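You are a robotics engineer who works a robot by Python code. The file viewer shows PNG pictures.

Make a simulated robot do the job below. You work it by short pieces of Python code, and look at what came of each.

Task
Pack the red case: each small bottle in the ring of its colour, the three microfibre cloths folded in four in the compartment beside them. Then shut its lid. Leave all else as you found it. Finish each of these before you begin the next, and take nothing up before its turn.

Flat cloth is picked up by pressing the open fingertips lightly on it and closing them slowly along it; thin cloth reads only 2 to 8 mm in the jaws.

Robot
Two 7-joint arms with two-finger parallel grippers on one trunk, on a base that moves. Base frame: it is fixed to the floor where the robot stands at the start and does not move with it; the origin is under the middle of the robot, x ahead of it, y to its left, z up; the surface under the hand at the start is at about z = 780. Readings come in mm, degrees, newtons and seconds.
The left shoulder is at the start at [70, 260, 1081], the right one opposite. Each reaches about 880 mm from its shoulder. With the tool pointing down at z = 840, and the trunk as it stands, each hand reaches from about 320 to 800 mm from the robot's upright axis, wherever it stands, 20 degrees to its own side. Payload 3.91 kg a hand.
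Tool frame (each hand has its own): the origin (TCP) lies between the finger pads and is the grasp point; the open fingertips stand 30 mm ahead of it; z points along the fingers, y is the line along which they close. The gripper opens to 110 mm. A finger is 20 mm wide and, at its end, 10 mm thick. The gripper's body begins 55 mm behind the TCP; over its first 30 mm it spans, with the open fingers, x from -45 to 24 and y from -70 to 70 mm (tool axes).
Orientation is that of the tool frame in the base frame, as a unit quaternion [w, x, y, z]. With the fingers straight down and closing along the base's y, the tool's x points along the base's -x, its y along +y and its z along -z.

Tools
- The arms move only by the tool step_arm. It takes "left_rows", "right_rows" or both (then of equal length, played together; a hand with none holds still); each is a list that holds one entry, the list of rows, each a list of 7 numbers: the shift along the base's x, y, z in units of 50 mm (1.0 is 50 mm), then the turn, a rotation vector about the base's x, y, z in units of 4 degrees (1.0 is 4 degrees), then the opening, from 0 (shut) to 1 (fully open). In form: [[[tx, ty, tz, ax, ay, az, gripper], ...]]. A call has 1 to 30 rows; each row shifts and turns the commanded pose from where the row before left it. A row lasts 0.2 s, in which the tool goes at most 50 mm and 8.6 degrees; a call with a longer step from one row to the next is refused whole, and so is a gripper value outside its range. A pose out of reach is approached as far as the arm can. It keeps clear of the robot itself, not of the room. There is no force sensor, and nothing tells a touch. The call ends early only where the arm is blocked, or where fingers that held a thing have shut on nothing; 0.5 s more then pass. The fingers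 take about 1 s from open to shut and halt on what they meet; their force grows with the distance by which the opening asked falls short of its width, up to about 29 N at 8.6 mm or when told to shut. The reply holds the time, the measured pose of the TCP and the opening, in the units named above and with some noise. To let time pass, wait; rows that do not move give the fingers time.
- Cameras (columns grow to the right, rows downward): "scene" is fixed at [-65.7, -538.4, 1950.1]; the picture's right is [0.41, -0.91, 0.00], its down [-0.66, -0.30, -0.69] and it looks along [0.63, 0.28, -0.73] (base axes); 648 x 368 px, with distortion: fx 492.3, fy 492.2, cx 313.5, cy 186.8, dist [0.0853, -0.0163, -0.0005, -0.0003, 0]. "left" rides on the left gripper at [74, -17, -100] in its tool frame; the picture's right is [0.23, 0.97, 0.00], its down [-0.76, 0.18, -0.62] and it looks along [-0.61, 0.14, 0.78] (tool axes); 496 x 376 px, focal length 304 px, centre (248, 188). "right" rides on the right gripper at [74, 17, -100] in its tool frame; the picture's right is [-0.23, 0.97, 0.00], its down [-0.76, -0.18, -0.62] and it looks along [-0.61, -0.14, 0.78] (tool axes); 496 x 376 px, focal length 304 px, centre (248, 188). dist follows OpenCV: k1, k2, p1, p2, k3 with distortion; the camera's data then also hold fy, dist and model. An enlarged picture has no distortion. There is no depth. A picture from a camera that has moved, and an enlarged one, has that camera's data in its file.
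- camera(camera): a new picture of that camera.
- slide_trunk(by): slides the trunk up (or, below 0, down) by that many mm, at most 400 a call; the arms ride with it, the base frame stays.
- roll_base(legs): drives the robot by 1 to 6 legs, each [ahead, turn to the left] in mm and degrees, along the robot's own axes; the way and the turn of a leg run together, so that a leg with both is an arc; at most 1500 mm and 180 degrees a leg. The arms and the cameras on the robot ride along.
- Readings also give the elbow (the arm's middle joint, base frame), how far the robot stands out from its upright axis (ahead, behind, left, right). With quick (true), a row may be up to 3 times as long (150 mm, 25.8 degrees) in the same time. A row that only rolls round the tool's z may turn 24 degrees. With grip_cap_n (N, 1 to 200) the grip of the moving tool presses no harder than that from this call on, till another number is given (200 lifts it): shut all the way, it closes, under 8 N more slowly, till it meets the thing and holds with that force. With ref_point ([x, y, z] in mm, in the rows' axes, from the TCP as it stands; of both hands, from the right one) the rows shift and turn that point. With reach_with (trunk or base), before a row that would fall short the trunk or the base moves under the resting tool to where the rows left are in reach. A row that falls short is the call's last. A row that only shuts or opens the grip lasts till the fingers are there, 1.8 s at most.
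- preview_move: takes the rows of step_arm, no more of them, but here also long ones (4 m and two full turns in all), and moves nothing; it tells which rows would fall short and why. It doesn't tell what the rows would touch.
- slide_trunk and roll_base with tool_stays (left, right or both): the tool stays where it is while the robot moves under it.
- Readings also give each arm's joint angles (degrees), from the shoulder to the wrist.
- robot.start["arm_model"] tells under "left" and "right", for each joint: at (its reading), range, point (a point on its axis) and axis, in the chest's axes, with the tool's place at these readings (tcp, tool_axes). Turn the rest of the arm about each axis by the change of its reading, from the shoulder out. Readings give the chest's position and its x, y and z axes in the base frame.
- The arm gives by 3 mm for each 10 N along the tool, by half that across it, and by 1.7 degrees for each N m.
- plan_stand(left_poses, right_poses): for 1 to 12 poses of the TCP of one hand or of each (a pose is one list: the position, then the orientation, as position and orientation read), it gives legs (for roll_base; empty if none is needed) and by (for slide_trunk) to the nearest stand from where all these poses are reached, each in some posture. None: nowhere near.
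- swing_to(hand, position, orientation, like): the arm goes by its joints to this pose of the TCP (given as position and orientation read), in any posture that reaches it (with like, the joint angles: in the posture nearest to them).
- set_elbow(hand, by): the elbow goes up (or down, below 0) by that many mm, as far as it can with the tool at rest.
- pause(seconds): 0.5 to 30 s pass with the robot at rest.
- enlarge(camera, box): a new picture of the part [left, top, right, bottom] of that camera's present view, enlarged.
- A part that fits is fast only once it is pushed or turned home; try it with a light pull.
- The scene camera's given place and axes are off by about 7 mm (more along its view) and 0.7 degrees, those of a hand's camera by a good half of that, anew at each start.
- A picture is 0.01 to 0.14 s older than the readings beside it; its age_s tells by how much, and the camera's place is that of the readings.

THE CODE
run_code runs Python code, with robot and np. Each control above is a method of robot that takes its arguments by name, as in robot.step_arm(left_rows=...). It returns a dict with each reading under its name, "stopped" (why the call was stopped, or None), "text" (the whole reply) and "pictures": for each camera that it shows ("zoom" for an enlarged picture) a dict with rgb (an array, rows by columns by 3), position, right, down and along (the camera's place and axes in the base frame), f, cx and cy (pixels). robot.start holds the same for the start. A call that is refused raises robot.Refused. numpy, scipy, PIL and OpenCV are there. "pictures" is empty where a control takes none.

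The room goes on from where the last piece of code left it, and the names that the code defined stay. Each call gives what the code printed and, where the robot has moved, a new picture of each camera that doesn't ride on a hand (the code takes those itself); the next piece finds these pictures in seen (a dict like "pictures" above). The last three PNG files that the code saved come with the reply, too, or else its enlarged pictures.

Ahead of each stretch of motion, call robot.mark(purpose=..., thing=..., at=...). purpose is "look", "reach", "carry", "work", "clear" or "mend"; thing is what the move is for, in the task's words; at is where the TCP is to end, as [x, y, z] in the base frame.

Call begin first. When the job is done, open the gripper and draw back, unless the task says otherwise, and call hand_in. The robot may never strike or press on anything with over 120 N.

Request:
begin()

```text
The code runs in /workdir/runs/start0.
t: 0.0
left_position: [554.0, 25.3, 1091.7]
left_orientation: [0.001, -0.001, 1.0, -0.002]
left_width: 110.0
left_joint angles: [134.4, -8.1, -122.7, 64.4, -76.9, 55.8, 155.9]
left_elbow: [347.0, 181.0, 1329.0]
right_position: [446.9, -448.5, 1143.3]
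right_orientation: [0.0, 0.0, 1.0, 0.0]
right_width: 110.0
right_joint angles: [-16.9, 146.7, 22.4, 92.9, -79.5, 52.7, 118.7]
right_elbow: [192.0, -458.0, 1381.0]
trunk travel left (down, up): [-591.0, 349.0]
robot x, y, heading: [0.2, 0.8, -0.2]
stands out: [600.0, 280.0, 320.0, 540.0]
chest position: [0.2, -0.2, 1080.9]
chest axes: [[1.0, 0.0, -0.0002], [0.0, 1.0, 0.0002], [0.0002, -0.0002, 1.0]]
at 0 s; pictures: scene
```

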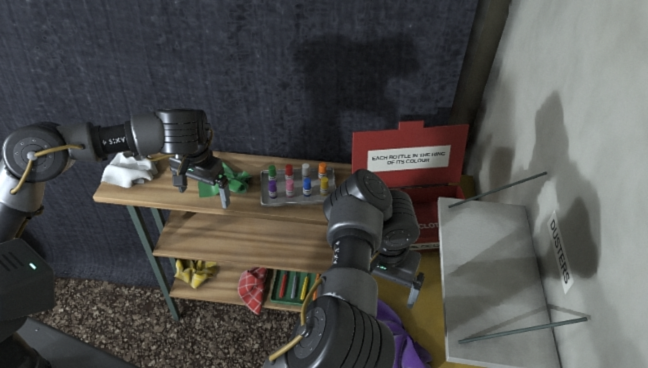

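```python
from PIL import Image
import json
def save(p,name,s=1):
    im=Image.fromarray(p['rgb'])
    if s!=1: im=im.resize((int(im.width*s),int(im.height*s)),Image.LANCZOS)
    im.save(name)
print(robot.start.keys())
print({k:v for k,v in robot.start['pictures']['scene'].items() if k!='rgb'})
print(robot.start['arm_model'])
L=robot.camera(camera='left');R=robot.camera(camera='right')
save(L['pictures']['left'],'l.png',2);save(R['pictures']['right'],'r.png',2)
save(robot.start['pictures']['scene'],'s.png',2.5)
print(L['text']);print({k:v for k,v in R['pictures']['right'].items() if k!='rgb'})
```

```text
dict_keys(['stopped', 'text', 't', 'left_position', 'left_orientation', 'left_width', 'left_joint angles', 'left_elbow', 'right_position', 'right_orientation', 'right_width', 'right_joint angles', 'right_elbow', 'trunk travel left (down, up)', 'robot x, y, heading', 'stands out', 'chest position', 'chest axes', 'pictures', 'arm_model'])
{'position': array([ -65.7, -538.4, 1950.1]), 'right': array([ 0.4106, -0.9118,  0.    ]), 'down': array([-0.6635, -0.2987, -0.686 ]), 'along': array([ 0.6255,  0.2816, -0.7276]), 'f': 492.3, 'cx': 313.5, 'cy': 186.8, 'fy': 492.2, 'dist': array([ 0.0853, -0.0163, -0.0005, -0.0003,  0.    ]), 'model': 'radial', 'age_s': 0.05}
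{'left': {'at': [134.4, -8.08, -122.74, 64.45, -76.88, 55.83, 155.88], 'range': [[-66.0, 170.0], [-23.0, 147.0], [-147.0, 147.0], [2.0, 144.0], [-84.0, 84.0], [-115.0, 115.0], [-172.0, 172.0]], 'point': [[69.8, 188.0, 0.0], [69.8, 260.4, 0.0], [150.1, 244.4, 78.7], [346.6, 181.4, 247.7], [494.8, 0.2, 244.5], [553.4, 26.3, 201.0], [553.5, 26.2, 146.0]], 'axis': [[0.0, -1.0, 0.0002], [-0.6998, 0.0001, 0.7143], [-0.7072, 0.1404, -0.6929], [0.6429, 0.5353, -0.5478], [-0.5112, -0.2326, -0.8274], [-0.4095, 0.9123, -0.0035], [-0.0015, 0.0032, 1.0]], 'slides': [False, False, False, False, False, False, False], 'tcp': [553.7, 25.7, 11.0], 'tool_axes': [[-1.0, -0.0009, -0.0015], [-0.0009, 1.0, -0.0032], [0.0015, -0.0032, -1.0]]}, 'right': {'at': [-16.95, 146.71, 22.36, 92.89, -79.45, 52.66, 118.7], 'range': [[-66.0, 170.0], [-23.0, 147.0], [-147.0, 147.0], [2.0, 144.0], [-84.0, 84.0], [-115.0, 115.0], [-172.0, 172.0]], 'point': [[69.8, -187.6, 0.1], [69.8, -259.9, 0.1], [97.5, -322.2, 90.9], [191.3, -457.7, 300.6], [416.6, -394.1, 299.7], [446.3, -448.1, 252.7], [446.4, -448.1, 197.7]], 'axis': [[0.0, -1.0, 0.0002], [-0.9566, 0.0001, 0.2913], [0.2435, -0.5487, 0.7998], [-0.2161, 0.7732, 0.5962], [0.2909, -0.5319, 0.7953], [0.8767, 0.481, 0.001], [0.001, 0.0002, -1.0]], 'slides': [False, False, False, False, False, False, False], 'tcp': [446.5, -448.0, 62.7], 'tool_axes': [[-1.0, -0.0008, -0.001], [-0.0008, 1.0, 0.0002], [0.001, 0.0002, -1.0]]}}
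taken
{'position': array([ 373.6, -431.5, 1243.7]), 'right': array([0.2261, 0.9741, 0.0019]), 'down': array([ 0.7605, -0.1778,  0.6245]), 'along': array([ 0.6087, -0.1397, -0.781 ]), 'f': 304.1, 'cx': 248.0, 'cy': 188.0, 'age_s': 0.034}
at 0 s; pictures: l.png, r.png, s.png
```

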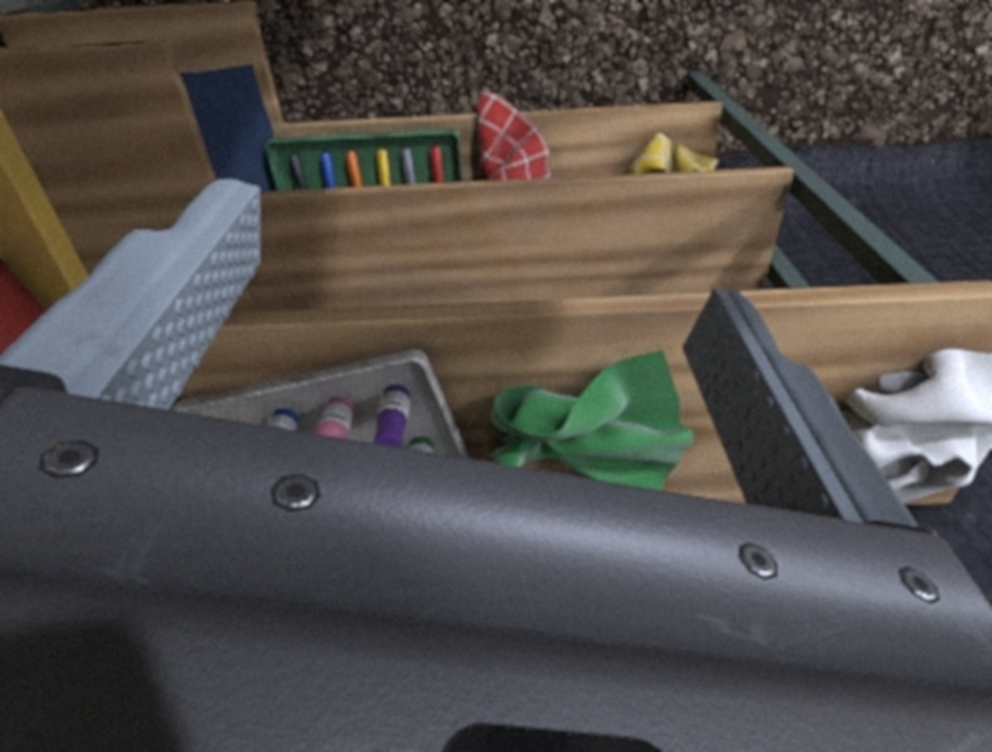

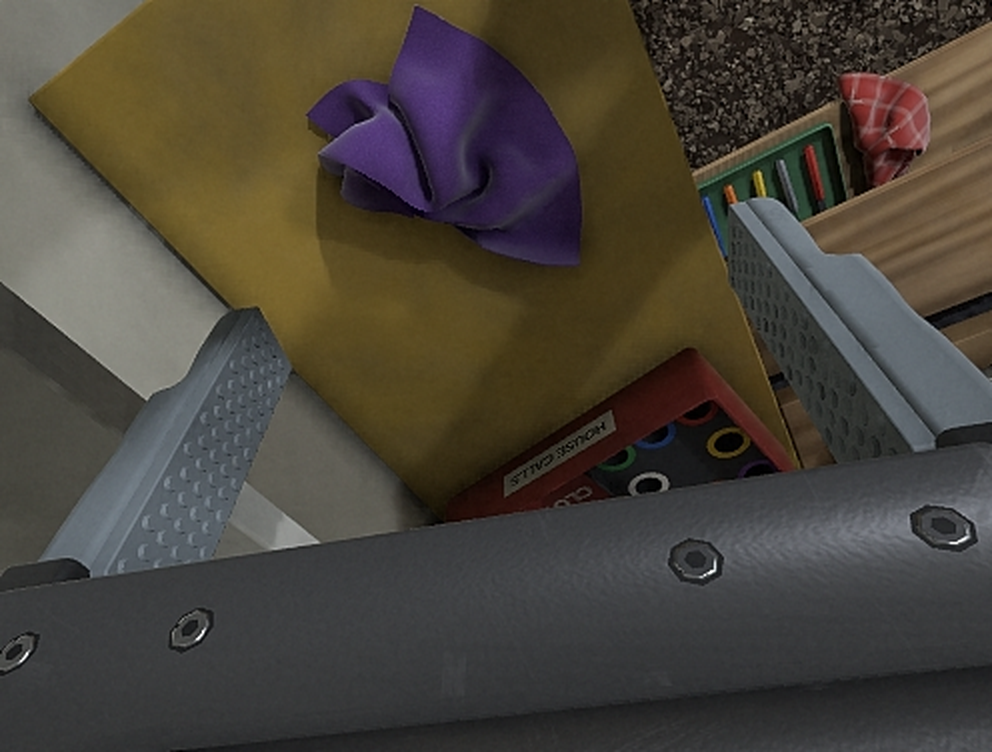

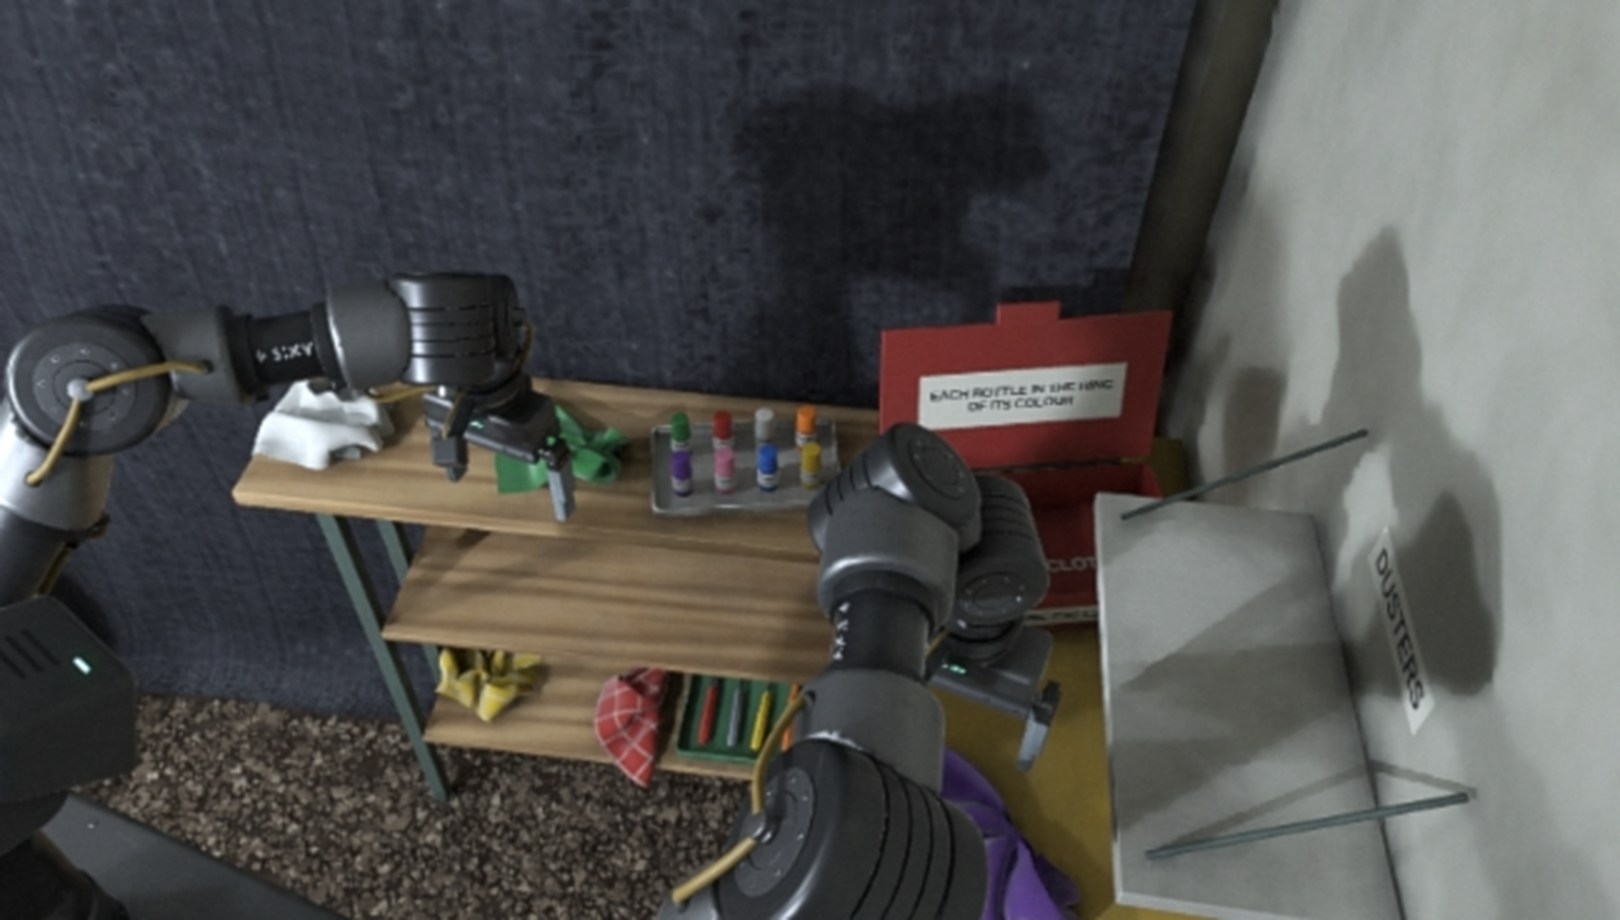

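```python
def zoom(cam,box,name):
    r=robot.enlarge(camera=cam,box=box); p=r['pictures']['zoom']; save(p,name); return p
z1=zoom('scene',[90,130,270,230],'z1.png');z2=zoom('scene',[245,150,355,220],'z2.png');z3=zoom('scene',[160,245,340,335],'z3.png')
print(z1['rgb'].shape,{k:v for k,v in z1.items() if k!='rgb'})
```

```text
(372, 648, 3) {'position': array([ -65.7, -538.4, 1950.1]), 'right': array([ 0.4106, -0.9118,  0.    ]), 'down': array([-0.6635, -0.2987, -0.686 ]), 'along': array([ 0.6255,  0.2816, -0.7276]), 'f': 1807.7, 'cx': 807.2, 'cy': 210.9, 'age_s': 0.05}
at 0 s; pictures: z1.png, z2.png, z3.png
```

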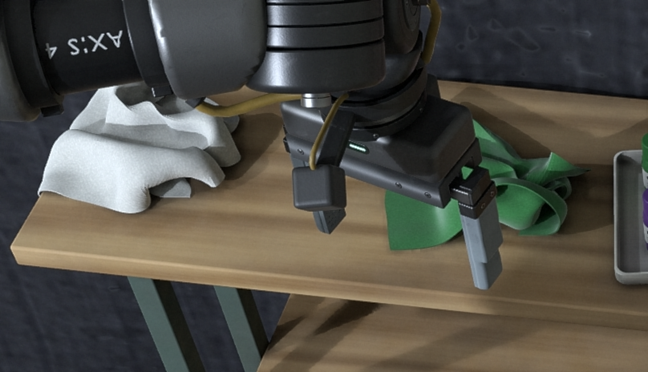

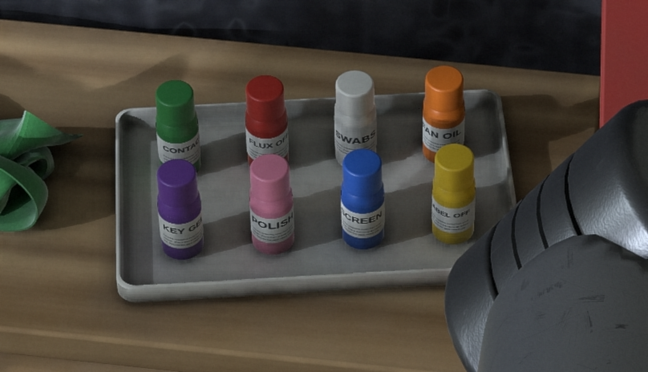

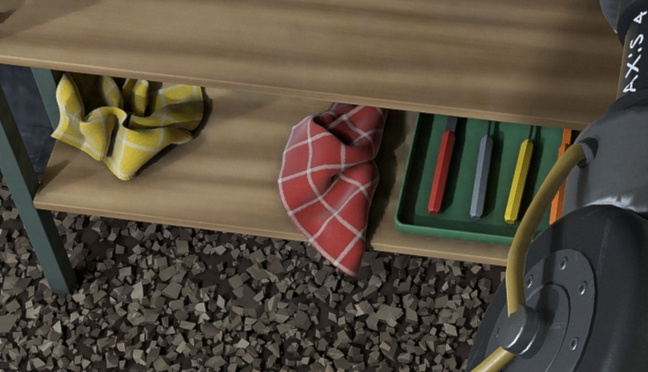

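```python
import cv2
from scipy.spatial.transform import Rotation as Rot
def ray(p,u,v):
    if 'dist' in p and p.get('dist') is not None:
        K=np.array([[p['f'],0,p['cx']],[0,p.get('fy',p['f']),p['cy']],[0,0,1.]])
        x,y=cv2.undistortPoints(np.array([[[u,v]]],float),K,np.array(p['dist']))[0,0]
    else: x,y=(u-p['cx'])/p['f'],(v-p['cy'])/p['f']
    d=np.array(p['along'])+x*np.array(p['right'])+y*np.array(p['down'])
    return np.array(p['position'],float),d/np.linalg.norm(d)
def onz(p,u,v,z):
    o,d=ray(p,u,v); return o+d*(z-o[2])/d[2]
def proj(p,X):
    X=np.atleast_2d(np.array(X,float))-p['position']
    c=np.stack([X@p['right'],X@p['down'],X@p['along']],1)
    x=c[:,0]/c[:,2];y=c[:,1]/c[:,2]
    if p.get('dist') is not None:
        k1,k2,p1,p2,k3=p['dist'];r2=x*x+y*y;s=1+k1*r2+k2*r2**2+k3*r2**3
        x,y=x*s+2*p1*x*y+p2*(r2+2*x*x),y*s+p1*(r2+2*y*y)+2*p2*x*y
    return np.stack([x*p['f']+p['cx'],y*p.get('fy',p['f'])+p['cy']],1)
def tri(*obs):
    A=np.zeros((3,3));b=np.zeros(3);rs=[]
    for p,u,v in obs:
        o,d=ray(p,u,v);M=np.eye(3)-np.outer(d,d);A+=M;b+=M@o;rs.append((o,M))
    X=np.linalg.solve(A,b)
    return X.round(1),[round(float(np.linalg.norm(M@(X-o))),1) for o,M in rs]
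np.set_printoptions(suppress=True,precision=1,linewidth=160)
S0=robot.start['pictures']['scene'];L0=L['pictures']['left'];R0=R['pictures']['right']
print('tray corner',tri((z2,122,297),(L0,421/2,352/2)))
print('green corner',tri((z1,390,250),(L0,663/2,352/2)))
print('red check tip',tri((z3,358,277),(L0,484/2,90/2),(R0,841/2,74/2)))
print('shelf2 corner',tri((S0,385/2.5,634/2.5),(L0,793/2,170/2)))
print('shelf3 corner',tri((S0,426/2.5,737/2.5),(L0,722/2,102/2)))
print('shelf leg foot',tri((S0,442/2.5,800/2.5),(L0,693/2,76/2)))
for n,(u,v) in dict(topFL=(233,492),topF2=(810,552),topB=(880,410),topB2=(540,377)).items(): print(n,onz(S0,u/2.5,v/2.5,780))
z4=zoom('scene',[340,110,500,270],'z4.png');z5=zoom('right',[190,150,420,290],'z5.png');z6=zoom('scene',[400,150,620,368],'z6.png')
```

```text
tray corner (array([774.5,  14.1, 807.1]), [3.1, 3.1])
green corner (array([685.7, 167.6, 870.7]), [0.5, 0.5])
red check tip (array([712.8,  40.2, 220.8]), [2.8, 1.3, 2.2])
shelf2 corner (array([642.9, 390.7, 515.5]), [4.5, 4.5])
shelf3 corner (array([638.4, 383. , 255.9]), [4.4, 4.4])
shelf leg foot (array([647.2, 408.5,  25.3]), [8.6, 8.6])
topFL [615.1 530.2 780. ]
topF2 [ 822.8 -173.7  780. ]
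topB [1091.7 -161.5  780. ]
topB2 [958. 296. 780.]
at 0 s; pictures: z4.png, z5.png, z6.png
```

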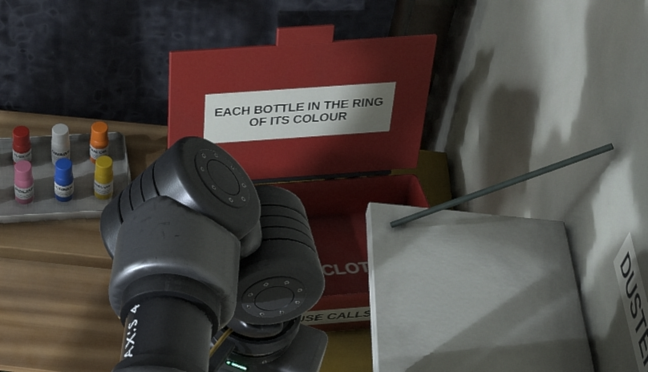

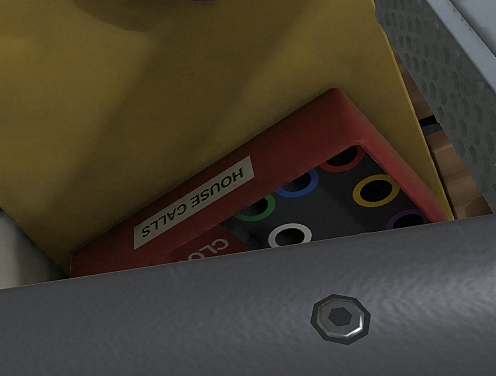

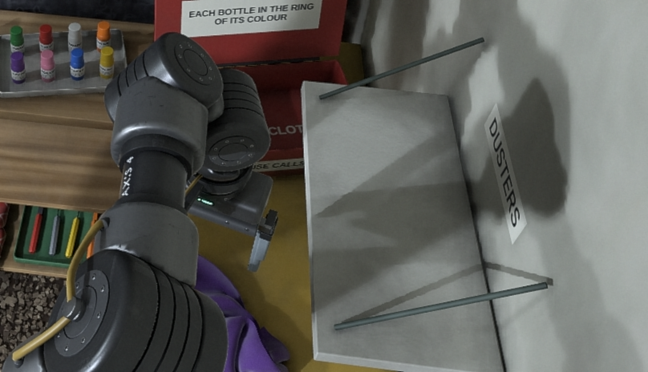

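```python
z7=zoom('left',[70,140,260,260],'z7.png');z8=zoom('left',[230,130,496,270],'z8.png');z9=zoom('right',[0,0,360,270],'z9.png')
```

```text
at 0 s; pictures: z7.png, z8.png, z9.png
```

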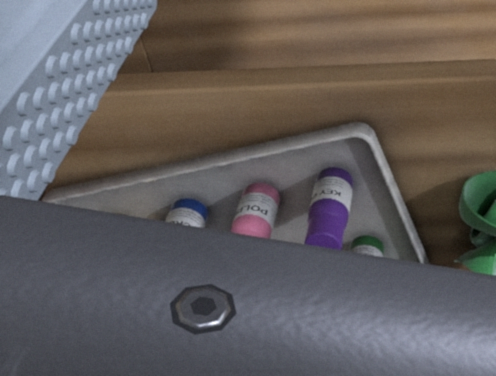

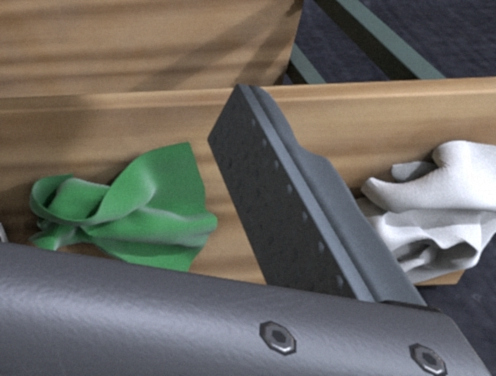

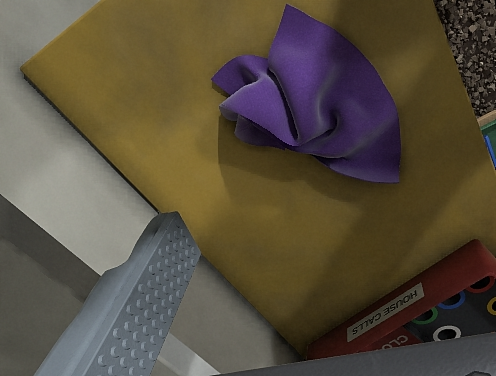

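```python
print('tray corner',tri((z2,120,293),(z7,368,125)))
print('purple label',tri((z2,180,232),(z7,333,188)))
print('pink label',tri((z2,272,224),(z7,258,208)))
print('green corner',tri((z1,390,250),(z8,190,143)))
print('white tip',tri((z1,215,187),(z8,363,187)))
print('label R end',tri((z4,368,308),(z5,135,250)), tri((z4,368,320),(z5,133,226)))
print('CL',tri((z4,328,270),(z5,220,241)))
for z in (780,800,820,840):
    print(z,'shelf front edge L',onz(z8,0,97,z),onz(z8,496,78,z),'S',onz(z1,13,247,z),onz(z1,648,312,z))
print('table corner',onz(z9,21,70,780),'edge',onz(z9,300,352,780),onz(z9,103,0,780),onz(R0,634/2,0,780),onz(R0,795/2,445/2,780))
print('purple',[onz(z9,u,v,780) for u,v in [(287,4),(400,183),(212,80),(237,140)]])
print('purple S',[onz(z6,u,v,780) for u,v in [(199,256),(290,358)]])
```

```text
tray corner (array([773. ,  14.8, 810.4]), [4.2, 4.2])
purple label (array([824.1,   1.4, 816. ]), [5.1, 5.1])
pink label (array([854.5, -43.8, 813.3]), [4.9, 4.9])
green corner (array([687.2, 169.2, 868.2]), [0.3, 0.3])
white tip (array([854.5, 536.7, 628.7]), [0.9, 0.9])
label R end (array([ 799.2, -517.8,  881.7]), [3.8, 3.8]) (array([ 812.4, -521.6,  843.1]), [4.5, 4.5])
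CL (array([ 925.7, -451.7,  776.7]), [2.5, 2.5])
780 shelf front edge L [735.7  37.1 780. ] [623.5 432.8 780. ] S [616. 529. 780.] [777.9 -11.1 780. ]
800 shelf front edge L [723.3  35.6 800. ] [616.6 412.2 800. ] S [604.3 510.7 800. ] [763.5 -20.1 800. ]
820 shelf front edge L [711.   34.2 820. ] [609.6 391.5 820. ] S [592.7 492.5 820. ] [749.1 -29.1 820. ]
840 shelf front edge L [698.6  32.8 840. ] [602.7 370.9 840. ] S [581.  474.3 840. ] [734.6 -38.1 840. ]
table corner [ 414.  -782.3  780. ] edge [ 918.4 -630.7  780. ] [ 377.5 -663.6  780. ] [ 449.1 -355.5  780. ] [ 900.7 -222.9  780. ]
purple [array([ 420.1, -494.9,  780. ]), array([ 634.1, -416.9,  780. ]), array([ 468.2, -593.1,  780. ]), array([ 536.2, -592.4,  780. ])]
purple S [array([ 634.7, -412.9,  780. ]), array([ 531.7, -585.5,  780. ])]
at 0 s; pictures: none, as the robot has not moved
```

```python
th=np.radians(16.6);A=np.array([np.cos(th),np.sin(th),0]);B=np.array([-np.sin(th),np.cos(th),0])
def ab(X): return np.array([X@A,X@B,X[2]])
def onplane(p,u,v,n,c):
    o,d=ray(p,u,v);n=np.array(n,float);return o+d*(c-o@n)/(d@n)
for bw in (-870,-885,-900):
    X=onplane(z6,449,95,B,bw);X2=onplane(z6,500,372,B,bw);print(bw,ab(X),ab(X2),ab(onplane(z6,484,40,B,bw)),ab(onplane(z6,552,284,B,bw)))
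    print('   shelf front',ab(onz(z6,303,82,X[2])),ab(onz(z6,315,352,X[2])), onz(z6,303,82,X[2]),onz(z6,315,352,X[2]))
print('wall shelf in right cam', [ab(onplane(R0,u/2,v/2,B,-885)) for u,v in [(0,283),(155,410),(345,545),(265,550)]])
print('table far corner',ab(onz(z4,446,153,780)),onz(z4,446,153,780))
print('case corner bottom',onz(z5,336,88,780),onz(z5,72,255,780))
for z in (840,860,880): print(z,'case',onz(z5,357,143,z),onz(z5,228,218,z),'back right',onz(z4,414,176,z),'hinge',onz(z4,415,167,z),onz(z4,260,182,z))
```

```text
-870 [ 576.1 -870.  1108.4] [ 206.7 -870.  1092.5] [ 554.4 -870.  1232.4] [ 226.5 -870.  1239.6]
   shelf front [ 573.9 -680.6 1108.4] [ 195.3 -678.1 1108.4] [ 744.4 -488.2 1108.4] [ 380.9 -594.1 1108.4]
-885 [ 608.  -885.  1074.6] [ 223.7 -885.  1058. ] [ 585.5 -885.  1203.6] [ 244.4 -885.  1211. ]
   shelf front [ 605.7 -687.9 1074.6] [ 211.8 -685.4 1074.6] [ 777.  -486.2 1074.6] [ 398.8 -596.3 1074.6]
-900 [ 639.9 -900.  1040.7] [ 240.7 -900.  1023.5] [ 616.5 -900.  1174.7] [ 262.2 -900.  1182.4]
   shelf front [ 637.5 -695.3 1040.7] [ 228.4 -692.7 1040.7] [ 809.6 -484.2 1040.7] [ 416.8 -598.6 1040.7]
wall shelf in right cam [array([ 248.5, -885. ,  909.1]), array([ 370.5, -885. ,  910. ]), array([ 586.6, -885. ,  892.4]), array([ 502.4, -885. ,  949.9])]
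table far corner [ 996.3 -865.7  780. ] [1202.1 -545.   780. ]
case corner bottom [ 743.1 -327.3  780. ] [ 905.9 -613.3  780. ]
840 case [ 755.5 -325.8  840. ] [ 820.  -439.6  840. ] back right [1076.5 -514.8  840. ] hinge [1093.6 -512.2  840. ] [ 981.7 -331.1  840. ]
860 case [ 736.5 -331.1  860. ] [ 797.9 -439.2  860. ] back right [1055.9 -515.2  860. ] hinge [1072.7 -512.7  860. ] [ 962.9 -334.8  860. ]
880 case [ 717.6 -336.3  880. ] [ 775.7 -438.8  880. ] back right [1035.3 -515.7  880. ] hinge [1051.8 -513.2  880. ] [ 944.  -338.6  880. ]
at 0 s; pictures: none, as the robot has not moved
```

```python
from scipy.optimize import least_squares
AM=robot.start['arm_model']
def fk(hand,q):
    m=AM[hand];R=np.eye(3);t=np.zeros(3);pts=[]
    for i in range(7):
        p=np.array(m['point'][i]);ax=np.array(m['axis'][i]);ax=ax/np.linalg.norm(ax)
        pts.append(R@p+t)
        Ri=Rot.from_rotvec(ax*np.radians(q[i]-m['at'][i])).as_matrix()
        t=R@(p-Ri@p)+t;R=R@Ri
    return R@np.array(m['tcp'])+t,R@np.array(m['tool_axes']).T,np.array(pts)
def q2R(q): return Rot.from_quat([q[1],q[2],q[3],q[0]]).as_matrix()
def R2q(R):
    q=Rot.from_matrix(R).as_quat();return [float(q[3]),float(q[0]),float(q[1]),float(q[2])]
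def Rz(d): return Rot.from_euler('z',d,degrees=True).as_matrix()
def Ry(d): return Rot.from_euler('y',d,degrees=True).as_matrix()
def Rx(d): return Rot.from_euler('x',d,degrees=True).as_matrix()
RD=np.diag([-1.,1,-1])
def ori(yaw,tilt=0,roll=0):
    "fingers down, tipped forward (towards heading yaw) by tilt, then rolled round own z"
    return Rz(yaw)@Ry(-tilt)@RD@Rz(roll)
def ik(hand,P,Rm,stand,q0,w=0.02):
    x,y,h,zc=stand;C=Rz(h);Pc=C.T@(np.array(P,float)-[x,y,zc]);Rc=C.T@Rm
    rg=np.array(AM[hand]['range']);q0=np.clip(np.array(q0,float),rg[:,0]+1,rg[:,1]-1)
    def f(q):
        p,R,_=fk(hand,q)
        return np.r_[p-Pc,200*Rot.from_matrix(R@Rc.T).as_rotvec(),w*(q-q0)]
    s=least_squares(f,q0,bounds=(rg[:,0],rg[:,1]))
    p,R,pts=fk(hand,s.x)
    return s.x,float(np.linalg.norm(s.fun[:6])),pts@C.T+[x,y,zc]
tops=dict(green=(174,90),red=(265,86),white=(354,81),orange=(443,77),purple=(177,170),pink=(270,166),blue=(362,160),yellow=(454,156))
B0={k:onz(z2,*v,855) for k,v in tops.items()}
for k,v in B0.items(): print(k,v,ab(v))
stand=(258,27,12,1081)
q=AM['right']['at']
for P in list(B0.values())+[[780,-345,850],[830,-440,850],[900,-280,850],[940,-380,850]]:
    for tilt in (0,20):
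        qq,e,pts=ik('right',np.array(P)+[0,0,10],ori(29,tilt),stand,q);print(np.array(P),tilt,qq,round(e,1),ab(pts[3]))
# lid corners
for name,(u,v) in dict(tl=(170,52),tr=(436,35),br=(415,167)).items():
    print(name,[onz(z4,u,v,z) for z in (860,1000,1030,1060)])
```

```text
green [900.5  41.7 855. ] [ 874.9 -217.3  855. ]
red [925.9  -6.4 855. ] [ 885.5 -270.7  855. ]
white [951.6 -53.2 855. ] [ 896.8 -322.8  855. ]
orange [ 976.7 -100.5  855. ] [ 907.3 -375.3  855. ]
purple [842.3   9.3 855. ] [ 809.9 -231.7  855. ]
pink [867.4 -38.4 855. ] [ 820.2 -284.6  855. ]
blue [893.7 -85.1 855. ] [ 832.2 -336.9  855. ]
yellow [ 918.7 -132.7  855. ] [ 842.5 -389.6  855. ]
[900.5  41.7 855. ] 0 [-66.  147.   59.8 102.1 -46.4  11.2 145.2] 115.0 [ 597.6 -520.4 1201.9]
[900.5  41.7 855. ] 20 [-66.  147.   57.3 106.9 -39.5  -3.6 144.3] 81.7 [ 597.6 -520.9 1200.8]
[925.9  -6.4 855. ] 0 [-66.  147.   58.   96.8 -49.5  13.3 139.7] 94.8 [ 597.6 -520.8 1201.1]
[925.9  -6.4 855. ] 20 [-66.  147.   55.5 101.8 -41.9  -1.  140.7] 57.1 [ 597.7 -521.4 1199.9]
[951.6 -53.2 855. ] 0 [-66.  147.   55.6  90.9 -51.8  15.7 133.7] 79.5 [ 597.7 -521.4 1199.9]
[951.6 -53.2 855. ] 20 [-66.  147.   53.   95.6 -43.2   2.5 136.1] 37.4 [ 597.7 -522.1 1198.7]
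[ 976.7 -100.5  855. ] 0 [-66.  147.   52.6  84.4 -53.1  18.5 127.3] 68.0 [ 597.7 -522.2 1198.5]
[ 976.7 -100.5  855. ] 20 [-66.  147.   49.8  88.5 -43.5   7.3 130.8] 22.0 [ 597.6 -523.  1197.2]
[842.3   9.3 855. ] 0 [-66.  147.   62.1 108.1 -53.2  11.3 149.6] 80.6 [ 597.5 -519.8 1203.1]
[842.3   9.3 855. ] 20 [-66.  147.   60.1 114.7 -47.6  -6.4 151.1] 50.2 [ 597.6 -520.3 1202.1]
[867.4 -38.4 855. ] 0 [-66.  147.   60.3 102.7 -57.3  13.4 143.5] 58.5 [ 597.6 -520.2 1202.2]
[867.4 -38.4 855. ] 20 [-66.  147.   58.5 109.8 -51.   -4.2 147.4] 23.2 [ 597.6 -520.7 1201.3]
[893.7 -85.1 855. ] 0 [-66.  147.   57.7  96.  -60.2  16.  136.3] 41.4 [ 597.6 -520.8 1201. ]
[893.7 -85.1 855. ] 20 [-66.  147.   56.1 103.1 -53.2  -0.7 141.9] 0.6 [ 597.7 -521.3 1200.2]
[ 918.7 -132.7  855. ] 0 [-66.  147.   54.4  88.4 -62.1  19.1 128.2] 28.2 [ 597.7 -521.7 1199.4]
[ 918.7 -132.7  855. ] 20 [-59.2 147.   40.3  99.9 -40.8   5.5 138. ] 0.0 [ 581.6 -524.7 1229.1]
[ 780 -345  850] 0 [-39.9 126.3  20.4 114.  -56.3  15.  120.5] 0.0 [ 450.8 -623.8 1241.3]
[ 780 -345  850] 20 [-27.3 108.7  16.5 123.2 -52.8  -1.1 115.5] 0.0 [ 360.9 -673.8 1182.8]
[ 830 -440  850] 0 [-41.4 125.3  13.5  93.1 -55.1  23.9 100.9] 0.0 [ 449.9 -629.9 1229.6]
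[ 830 -440  850] 20 [-24.8 107.4  10.  102.2 -50.9  10.6  96.6] 0.0 [ 352.1 -677.  1176. ]
[ 900 -280  850] 0 [-56.1 143.4  28.4  88.1 -51.   27.9 119.5] 0.0 [ 560.1 -547.7 1233. ]
[ 900 -280  850] 20 [-50.8 129.8  28.9 102.6 -39.1   7.5 121.2] 0.0 [ 494.  -610.  1220.5]
[ 940 -380  850] 0 [-59.5 141.8  20.3  69.2 -49.2  38.4 103.5] 0.0 [ 561.4 -559.6 1210.3]
[ 940 -380  850] 20 [-51.9 126.   24.5  85.  -37.5  19.7 106.1] 0.0 [ 479.8 -626.2 1202.5]
tl [array([1157.4, -134.3,  860. ]), array([1000.3, -186.2, 1000. ]), array([ 966.6, -197.4, 1030. ]), array([ 933. , -208.5, 1060. ])]
tr [array([1355.2, -479.5,  860. ]), array([1172.7, -487.1, 1000. ]), array([1133.6, -488.7, 1030. ]), array([1094.5, -490.3, 1060. ])]
br [array([1072.7, -512.7,  860. ]), array([ 926.5, -516. , 1000. ]), array([ 895.2, -516.7, 1030. ]), array([ 863.8, -517.4, 1060. ])]
at 0 s; pictures: none, as the robot has not moved
```

```python
stand=(285,76,30,1081)
q=AM['right']['at']
for P in list(B0.values())+[[780,-345,850],[830,-440,850],[900,-280,850],[940,-380,850]]:
    for tilt in (0,12):
        qq,e,pts=ik('right',np.array(P)+[0,0,10],ori(29,tilt),stand,q);print(np.array(P),tilt,qq,round(e,1),ab(pts[3]))
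# base outline seen by the scene camera
for z in (150,250,350): print(z,onz(S0,70/2.5,795/2.5,z),onz(S0,365/2.5,918/2.5,z))
zoom('scene',[0,230,200,368],'z1b.png')
```

```text
[900.5  41.7 855. ] 0 [-53.9 145.3  36.3 106.7 -52.6  19.5 155.6] 0.0 [ 736.4 -376.3 1250.7]
[900.5  41.7 855. ] 12 [-51.3 141.5  35.3 116.1 -48.4   3.7 159.8] 0.0 [ 723.1 -401.4 1253.6]
[925.9  -6.4 855. ] 0 [-52.  140.3  32.2 104.1 -53.4  20.4 147.3] 0.0 [ 722.9 -409.2 1246.5]
[925.9  -6.4 855. ] 12 [-48.8 135.2  31.2 113.5 -48.7   5.2 150.8] 0.0 [ 703.8 -440.8 1245.7]
[951.6 -53.2 855. ] 0 [-50.4 136.2  28.2  99.6 -54.3  22.  138.6] 0.0 [ 710.5 -435.1 1240.8]
[951.6 -53.2 855. ] 12 [-46.3 129.9  27.3 109.1 -49.2   7.5 141.6] 0.0 [ 684.9 -472.  1236.6]
[ 976.7 -100.5  855. ] 0 [-49.2 133.   24.3  93.9 -55.   24.3 129.7] 0.0 [ 700.  -454.9 1234.3]
[ 976.7 -100.5  855. ] 12 [-43.9 125.5  23.5 103.5 -49.7  10.4 132.3] 0.0 [ 667.7 -496.2 1227.1]
[842.3   9.3 855. ] 0 [-48.7 141.   34.1 122.  -51.8  13.2 162.9] 0.0 [ 714.4 -406.9 1263. ]
[842.3   9.3 855. ] 12 [-46.6 138.   32.9 130.4 -49.4  -2.8 166.6] 0.0 [ 702.9 -426.1 1263.1]
[867.4 -38.4 855. ] 0 [-45.7 134.7  29.4 119.2 -53.9  14.1 153.3] 0.0 [ 694.2 -446.  1255.3]
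[867.4 -38.4 855. ] 12 [-42.7 129.9  28.1 127.5 -51.   -1.  155.8] 0.0 [ 675.1 -473.9 1249.5]
[893.7 -85.1 855. ] 0 [-42.8 129.5  24.8 114.4 -56.   15.6 143.1] 0.0 [ 674.6 -476.7 1246.3]
[893.7 -85.1 855. ] 12 [-38.2 123.   23.3 122.6 -53.    1.5 144.8] 0.0 [ 646.9 -511.2 1233.8]
[ 918.7 -132.7  855. ] 0 [-39.9 125.4  20.2 108.5 -58.   17.4 132.9] 0.0 [ 656.9 -500.4 1237.2]
[ 918.7 -132.7  855. ] 12 [-33.1 117.3  18.4 116.5 -55.3   4.3 133.8] 0.0 [ 620.7 -539.2 1217.7]
[ 780 -345  850] 0 [ 14.3 125.7 -51.8 123.2 -44.3  12.7 108.5] 0.0 [ 467.  -565.1 1280.9]
[ 780 -345  850] 12 [ 24.7 128.5 -65.3 126.4 -31.7   7.4 104.1] 0.0 [ 420.1 -568.2 1280.7]
[ 830 -440  850] 0 [ 10.8 122.4 -56.  100.4 -42.9  24.4  92.5] 0.0 [ 483.6 -573.2 1262.6]
[ 830 -440  850] 12 [ 22.6 124.6 -68.7 104.  -30.2  21.9  92.1] 0.0 [ 437.7 -578.9 1261.9]
[ 900 -280  850] 0 [-12.5 111.6  -6.1 104.5 -66.   15.6 110.1] 0.0 [ 562.8 -574.9 1207.3]
[ 900 -280  850] 12 [  4.1 114.6 -28.4 111.9 -47.7  10.  112.2] 0.0 [ 520.5 -582.  1226.9]
[ 940 -380  850] 0 [-15.7 112.9 -14.6  82.8 -61.1  25.6  90.7] 0.0 [ 569.4 -571.9 1207.6]
[ 940 -380  850] 12 [  3.3 113.7 -35.6  91.2 -44.5  22.4  95.7] 0.0 [ 521.9 -585.4 1217.9]
150 [377.1 888.1 150. ] [395.9 345.5 150. ]
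250 [352.5 808.9 250. ] [370.3 296.4 250. ]
350 [327.9 729.7 350. ] [344.6 247.3 350. ]
at 0 s; pictures: z1b.png
```

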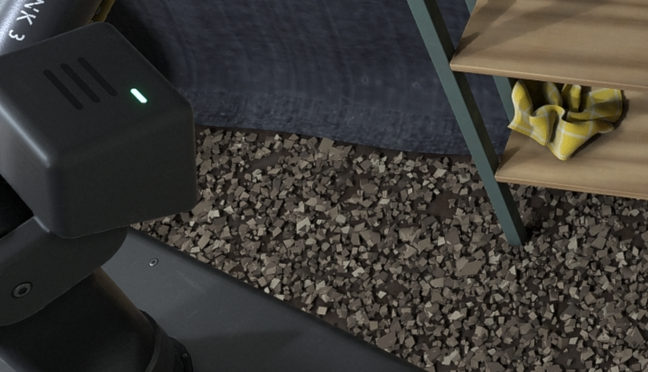

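```python
robot.mark(purpose='reach',thing='small bottles',at=[896,-88,1143])
r=robot.roll_base(legs=[[295,30]]);print(r['text'])
ST=r
R1=robot.camera(camera='right')['pictures']['right'];save(R1,'r.png',2)
L1=robot.camera(camera='left')['pictures']['left'];save(L1,'l.png',2)
zc=zoom('scene',[340,110,490,260],'zc.png')
```

```text
t: 2.6
left_position: [741.0, 374.9, 1093.7]
left_orientation: [0.001, -0.265, 0.964, 0.001]
left_width: 110.0
left_joint angles: [134.5, -8.2, -122.9, 64.3, -77.0, 56.0, 155.7]
left_elbow: [484.0, 407.0, 1329.0]
right_position: [890.4, -88.0, 1142.5]
right_orientation: [0.0, -0.265, 0.964, 0.003]
right_width: 110.0
right_joint angles: [-16.9, 146.7, 22.2, 92.9, -79.5, 52.7, 118.6]
right_elbow: [676.0, -221.0, 1381.0]
trunk travel left (down, up): [-591.0, 349.0]
robot x, y, heading: [279.1, 77.7, 30.6]
stands out: [600.0, 280.0, 320.0, 540.0]
chest position: [277.5, 70.9, 1080.9]
chest axes: [[0.8602, 0.51, 0.0026], [-0.51, 0.8602, 0.0039], [-0.0002, -0.0047, 1.0]]
at 3 s; pictures: scene, r.png, l.png, zc.png
```

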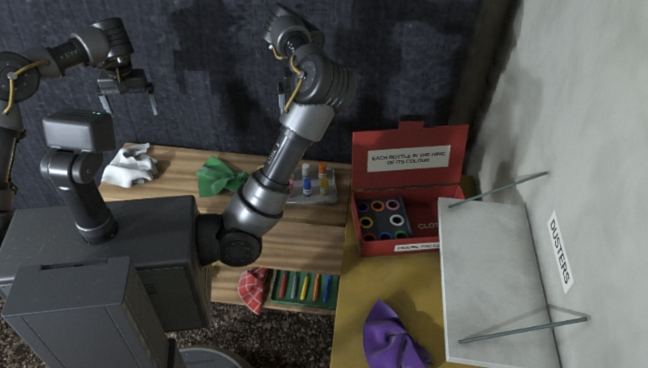

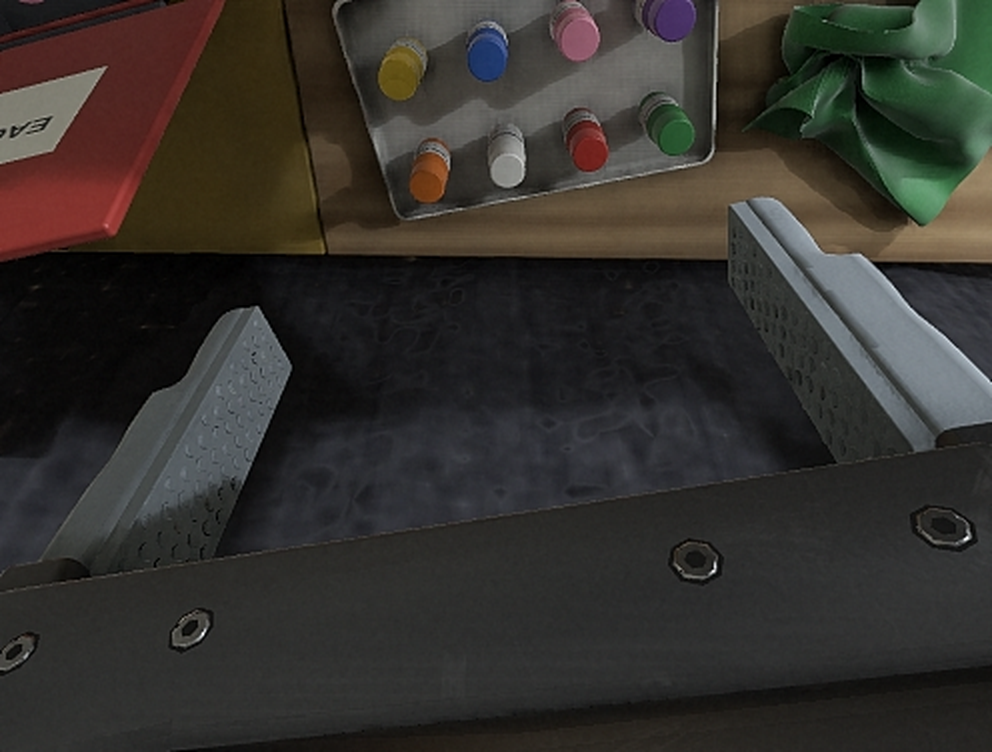

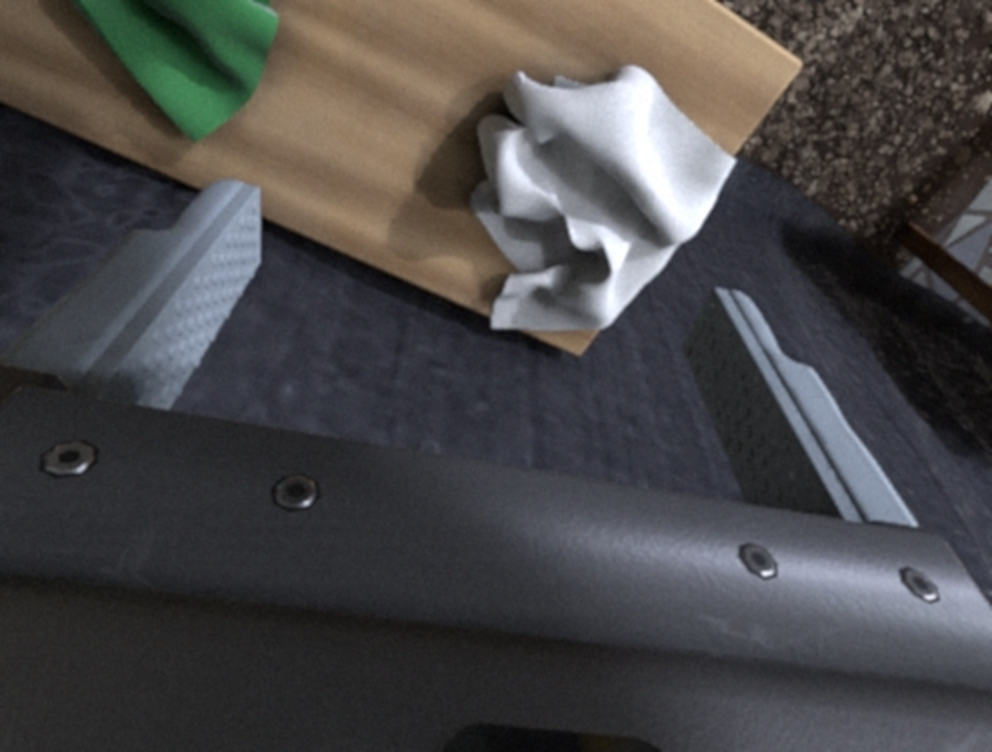

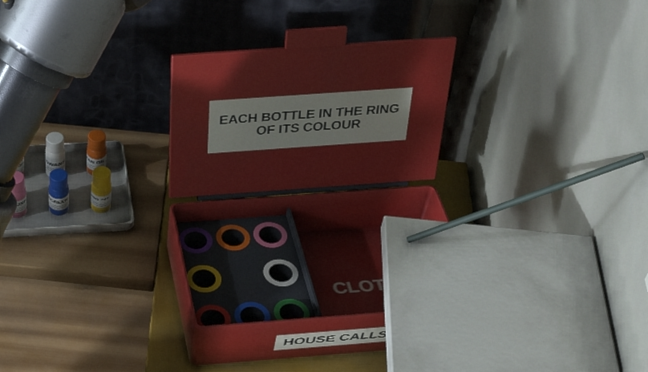

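```python
zr=zoom('scene',[348,185,448,260],'zr.png')
zb=zoom('right',[160,0,370,130],'zb.png')
zs=zoom('scene',[325,270,470,368],'zs.png')
```

```text
at 3 s; pictures: zr.png, zb.png, zs.png
```

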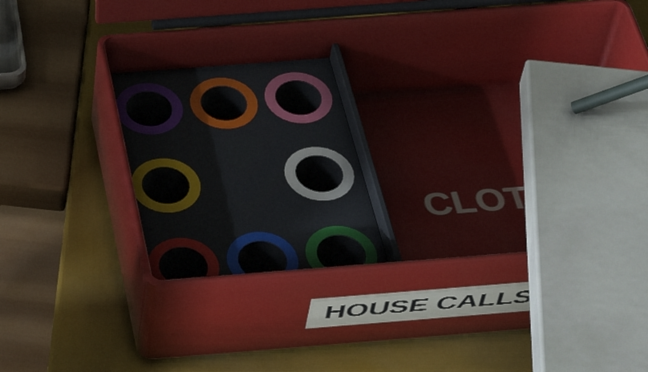

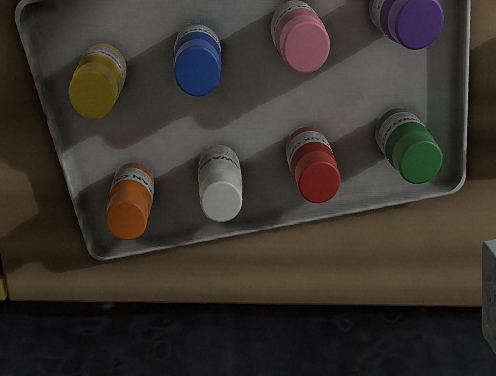

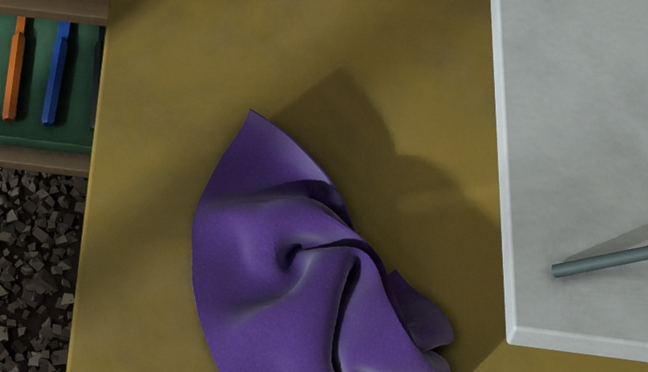

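```python
CAL={'scene':np.zeros(6),'right':np.zeros(6),'left':np.zeros(6)}
def corr(p,cam,c=None):
    c=CAL[cam] if c is None else c
    M=np.stack([p['right'],p['down'],p['along']],1).astype(float)
    U,_,Vt=np.linalg.svd(M);M=U@Vt
    M2=M@Rot.from_rotvec(np.radians(c[3:])).as_matrix()
    q=dict(p);q['position']=np.array(p['position'],float)+M@c[:3];q['right'],q['down'],q['along']=M2.T
    return q
OBS=[]
def add(cam,p,d,sig=1.0):
    for k,(u,v) in d.items(): OBS.append((cam,p,k,u,v,sig))
add('scene',z2,{'t_'+k:v for k,v in tops.items()},1.5)
add('right',zb,{'t_'+k:v for k,v in dict(yellow=(90,97),blue=(197,73),pink=(306,48),purple=(419,23),orange=(126,219),white=(221,200),red=(319,182),green=(421,162)).items()},1.5)
add('scene',zr,{'r_'+k:v for k,v in dict(purple=(149,108),orange=(223,103),pink=(298,97),yellow=(166,185),white=(319,174),red=(184,264),blue=(262,258),green=(341,252)).items()},1.5)
add('right',z5,{'r_'+k:v for k,v in dict(red=(343,158),blue=(296,183),green=(254,207),yellow=(376,190),white=(290,237)).items()},2)
add('scene',zs,{'pc':(250,109)},1.5);add('right',z9,{'pc':(400,183)},1.5)
add('scene',z3,{'rc':(358,277)},2);add('right',R0,{'rc':(841/2,74/2)},1.5);add('left',L0,{'rc':(484/2,90/2)},1.5)
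add('scene',z1,{'shFL':(13,247),'wc':(40,193)},2);add('left',L1,{'shFL':(803/2,64/2),'wc':(737/2,159/2)},1.5)
add('left',L1,{'gc2':(196/2,141/2)},1);add('right',R1,{'gc2':(925/2,225/2)},1)
add('scene',zc,{'lidTL':(171,54)},2);add('right',R1,{'lidTL':(113/2,235/2)},1.5)
add('scene',z2,{'trayFL':(120,290)},3);add('left',z7,{'trayFL':(368,125)},3)
ZC={'shFL':(780,4),'pc':(783,5)}
def bundle(verbose=True):
    names=sorted({o[2] for o in OBS});idx={n:i for i,n in enumerate(names)}
    X0=[]
    for n in names:
        ob=[(o[1],o[3],o[4]) for o in OBS if o[2]==n]
        X0.append(tri(*ob)[0] if len(ob)>1 else onz(*ob[0],830))
    cams=['scene','right','left']
    def f(x):
        c={k:x[6*i:6*i+6] for i,k in enumerate(cams)};X=x[18:].reshape(-1,3);res=[];cache={}
        for cam,p,n,u,v,s in OBS:
            if id(p) not in cache: cache[id(p)]=corr(p,cam,c[cam])
            res+=list((proj(cache[id(p)],X[idx[n]])[0]-[u,v])/s)
        res+=list(c['scene']/[5,5,8,.5,.5,.5])+list(c['right']/[3,3,4,.3,.3,.3])+list(c['left']/[3,3,4,.3,.3,.3])
        for pre in ('t_','r_'):
            z=np.array([X[idx[n]][2] for n in names if n.startswith(pre)]);res+=list((z-z.mean())/0.4)
        for n,(z,s) in ZC.items(): res.append((X[idx[n]][2]-z)/s)
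        return np.array(res)
    s=least_squares(f,np.r_[np.zeros(18),np.ravel(X0)],loss='soft_l1',x_scale='jac')
    for i,k in enumerate(cams): CAL[k]=s.x[6*i:6*i+6]
    PT={n:s.x[18:].reshape(-1,3)[idx[n]] for n in names}
    if verbose:
        for k in cams: print(k,np.round(CAL[k],2).tolist())
        for n in names: print(n,PT[n],[ (o[0][0],np.round(s.fun[2*i:2*i+2],1).tolist()) for i,o in enumerate(OBS) if o[2]==n])
    return PT
PT=bundle()
```

```text
scene [1.75, -0.54, 1.68, -0.18, 0.13, 0.14]
right [0.98, -1.31, 1.78, -0.07, -0.24, 0.2]
left [0.04, 3.82, -1.79, -0.15, -0.03, -0.06]
gc2 [914.7 272.6 798.1] [('l', [-0.0, 0.0]), ('r', [-0.0, -0.0])]
lidTL [ 947.  -208.4 1045.3] [('s', [-0.1, 0.1]), ('r', [-0.0, 0.1])]
pc [ 631.9 -417.   783.6] [('s', [0.3, 0.1]), ('r', [0.7, -0.1])]
r_blue [ 800.6 -377.5  827.6] [('s', [0.1, -0.1]), ('r', [0.1, -0.4])]
r_green [ 823.1 -417.5  827.6] [('s', [-0.1, -0.1]), ('r', [-0.3, -0.0])]
r_orange [ 902.9 -318.7  827.6] [('s', [0.0, 0.0])]
r_pink [ 926.1 -358.7  827.6] [('s', [-0.0, 0.0])]
r_purple [ 880.9 -279.1  827.6] [('s', [0.0, 0.0])]
r_red [ 778.6 -337.8  827.6] [('s', [-0.1, -0.4]), ('r', [-0.7, -0.9])]
r_white [ 873.2 -388.6  827.6] [('s', [-0.1, 0.1]), ('r', [-0.0, 0.4])]
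r_yellow [ 828.4 -309.   827.6] [('s', [-0.0, 0.3]), ('r', [0.2, 0.6])]
rc [720.9  40.5 203.4] [('s', [-0.5, -0.1]), ('r', [-0.6, 0.5]), ('l', [-0.3, -0.3])]
shFL [617.5 522.4 778.2] [('s', [0.1, -0.3]), ('l', [0.2, -0.1])]
t_blue [894.8 -90.3 850.6] [('s', [-0.1, -0.3]), ('r', [-0.1, -0.1])]
t_green [900.9  35.7 850.6] [('s', [0.1, 0.5]), ('r', [0.1, 0.3])]
t_orange [ 977.  -106.6  850.6] [('s', [0.2, 0.2]), ('r', [0.2, 0.1])]
t_pink [868.7 -43.3 850.5] [('s', [-0.3, -0.5]), ('r', [-0.3, -0.2])]
t_purple [843.2   4.1 850.6] [('s', [-0.1, 0.1]), ('r', [-0.1, 0.1])]
t_red [926.5 -12.1 850.6] [('s', [-0.1, 0.1]), ('r', [-0.0, 0.1])]
t_white [951.5 -59.4 850.6] [('s', [0.1, 0.7]), ('r', [0.1, 0.4])]
t_yellow [ 920.7 -138.2  850.5] [('s', [0.5, -1.0]), ('r', [0.4, -0.5])]
trayFL [785.7  15.5 797.9] [('s', [-0.2, 0.7]), ('l', [-0.1, 0.9])]
wc [679.  545.3 777.1] [('s', [0.1, 0.0]), ('l', [0.1, 0.0])]
at 3 s; pictures: none, as the robot has not moved
```

```python
za=zoom('scene',[348,188,408,228],'za.png');zb2=zoom('scene',[350,222,410,262],'zb2.png')
save(z5,'z5b.png',2)
def toolcam(p,r,hand):
    R=q2R(r[hand+'_orientation']);P=np.array(r[hand+'_position']);q=dict(p)
    q['position']=R.T@(p['position']-P)
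    for k in ('right','down','along'): q[k]=R.T@p[k]
    return q
tc=toolcam(corr(R1,'right'),ST,'right');print(tc['position'],tc['along'])
for u,v in [(729,206),(748,200),(775,198),(803,228),(815,252),(860,255),(900,298),(990,385),(940,448),(916,452),(258,307),(235,310),(200,345),(183,383),(152,394),(125,437),(42,560)]:
    print((u,v),onplane(tc,u/2,v/2,[1,0,0],10))
print(onplane(tc,729/2,285/2,[0,1,0],55),onplane(tc,729/2,206/2,[0,1,0],55),onplane(tc,293/2,368/2,[0,1,0],-55),onplane(tc,258/2,307/2,[0,1,0],-55))
```

```text
[ 73.1  18.1 -98.2] [-0.6 -0.1  0.8]
(729, 206) [10.  54.  25.9]
(748, 200) [10.  58.2 26.7]
(775, 198) [10.  63.1 25. ]
(803, 228) [10.  63.3 10.5]
(815, 252) [10.  61.9  1.2]
(860, 255) [10.  67.9 -2.6]
(900, 298) [ 10.   67.5 -16.7]
(990, 385) [ 10.   68.  -38.1]
(940, 448) [ 10.   57.4 -46.9]
(916, 452) [ 10.   54.7 -46.9]
(258, 307) [ 10.  -56.2  26.4]
(235, 310) [ 10.  -62.7  27.4]
(200, 345) [ 10.  -66.5  14.1]
(183, 383) [ 10.  -64.4  -0.1]
(152, 394) [ 10.  -70.8  -1.9]
(125, 437) [ 10.  -70.3 -14.7]
(42, 560) [ 10.  -70.2 -42.1]
[-12.3  55.   29.5] [ 8.2 55.  29.5] [ -7.9 -55.   24.5] [ 11.  -55.   24.4]
at 3 s; pictures: za.png, zb2.png, z5b.png
```

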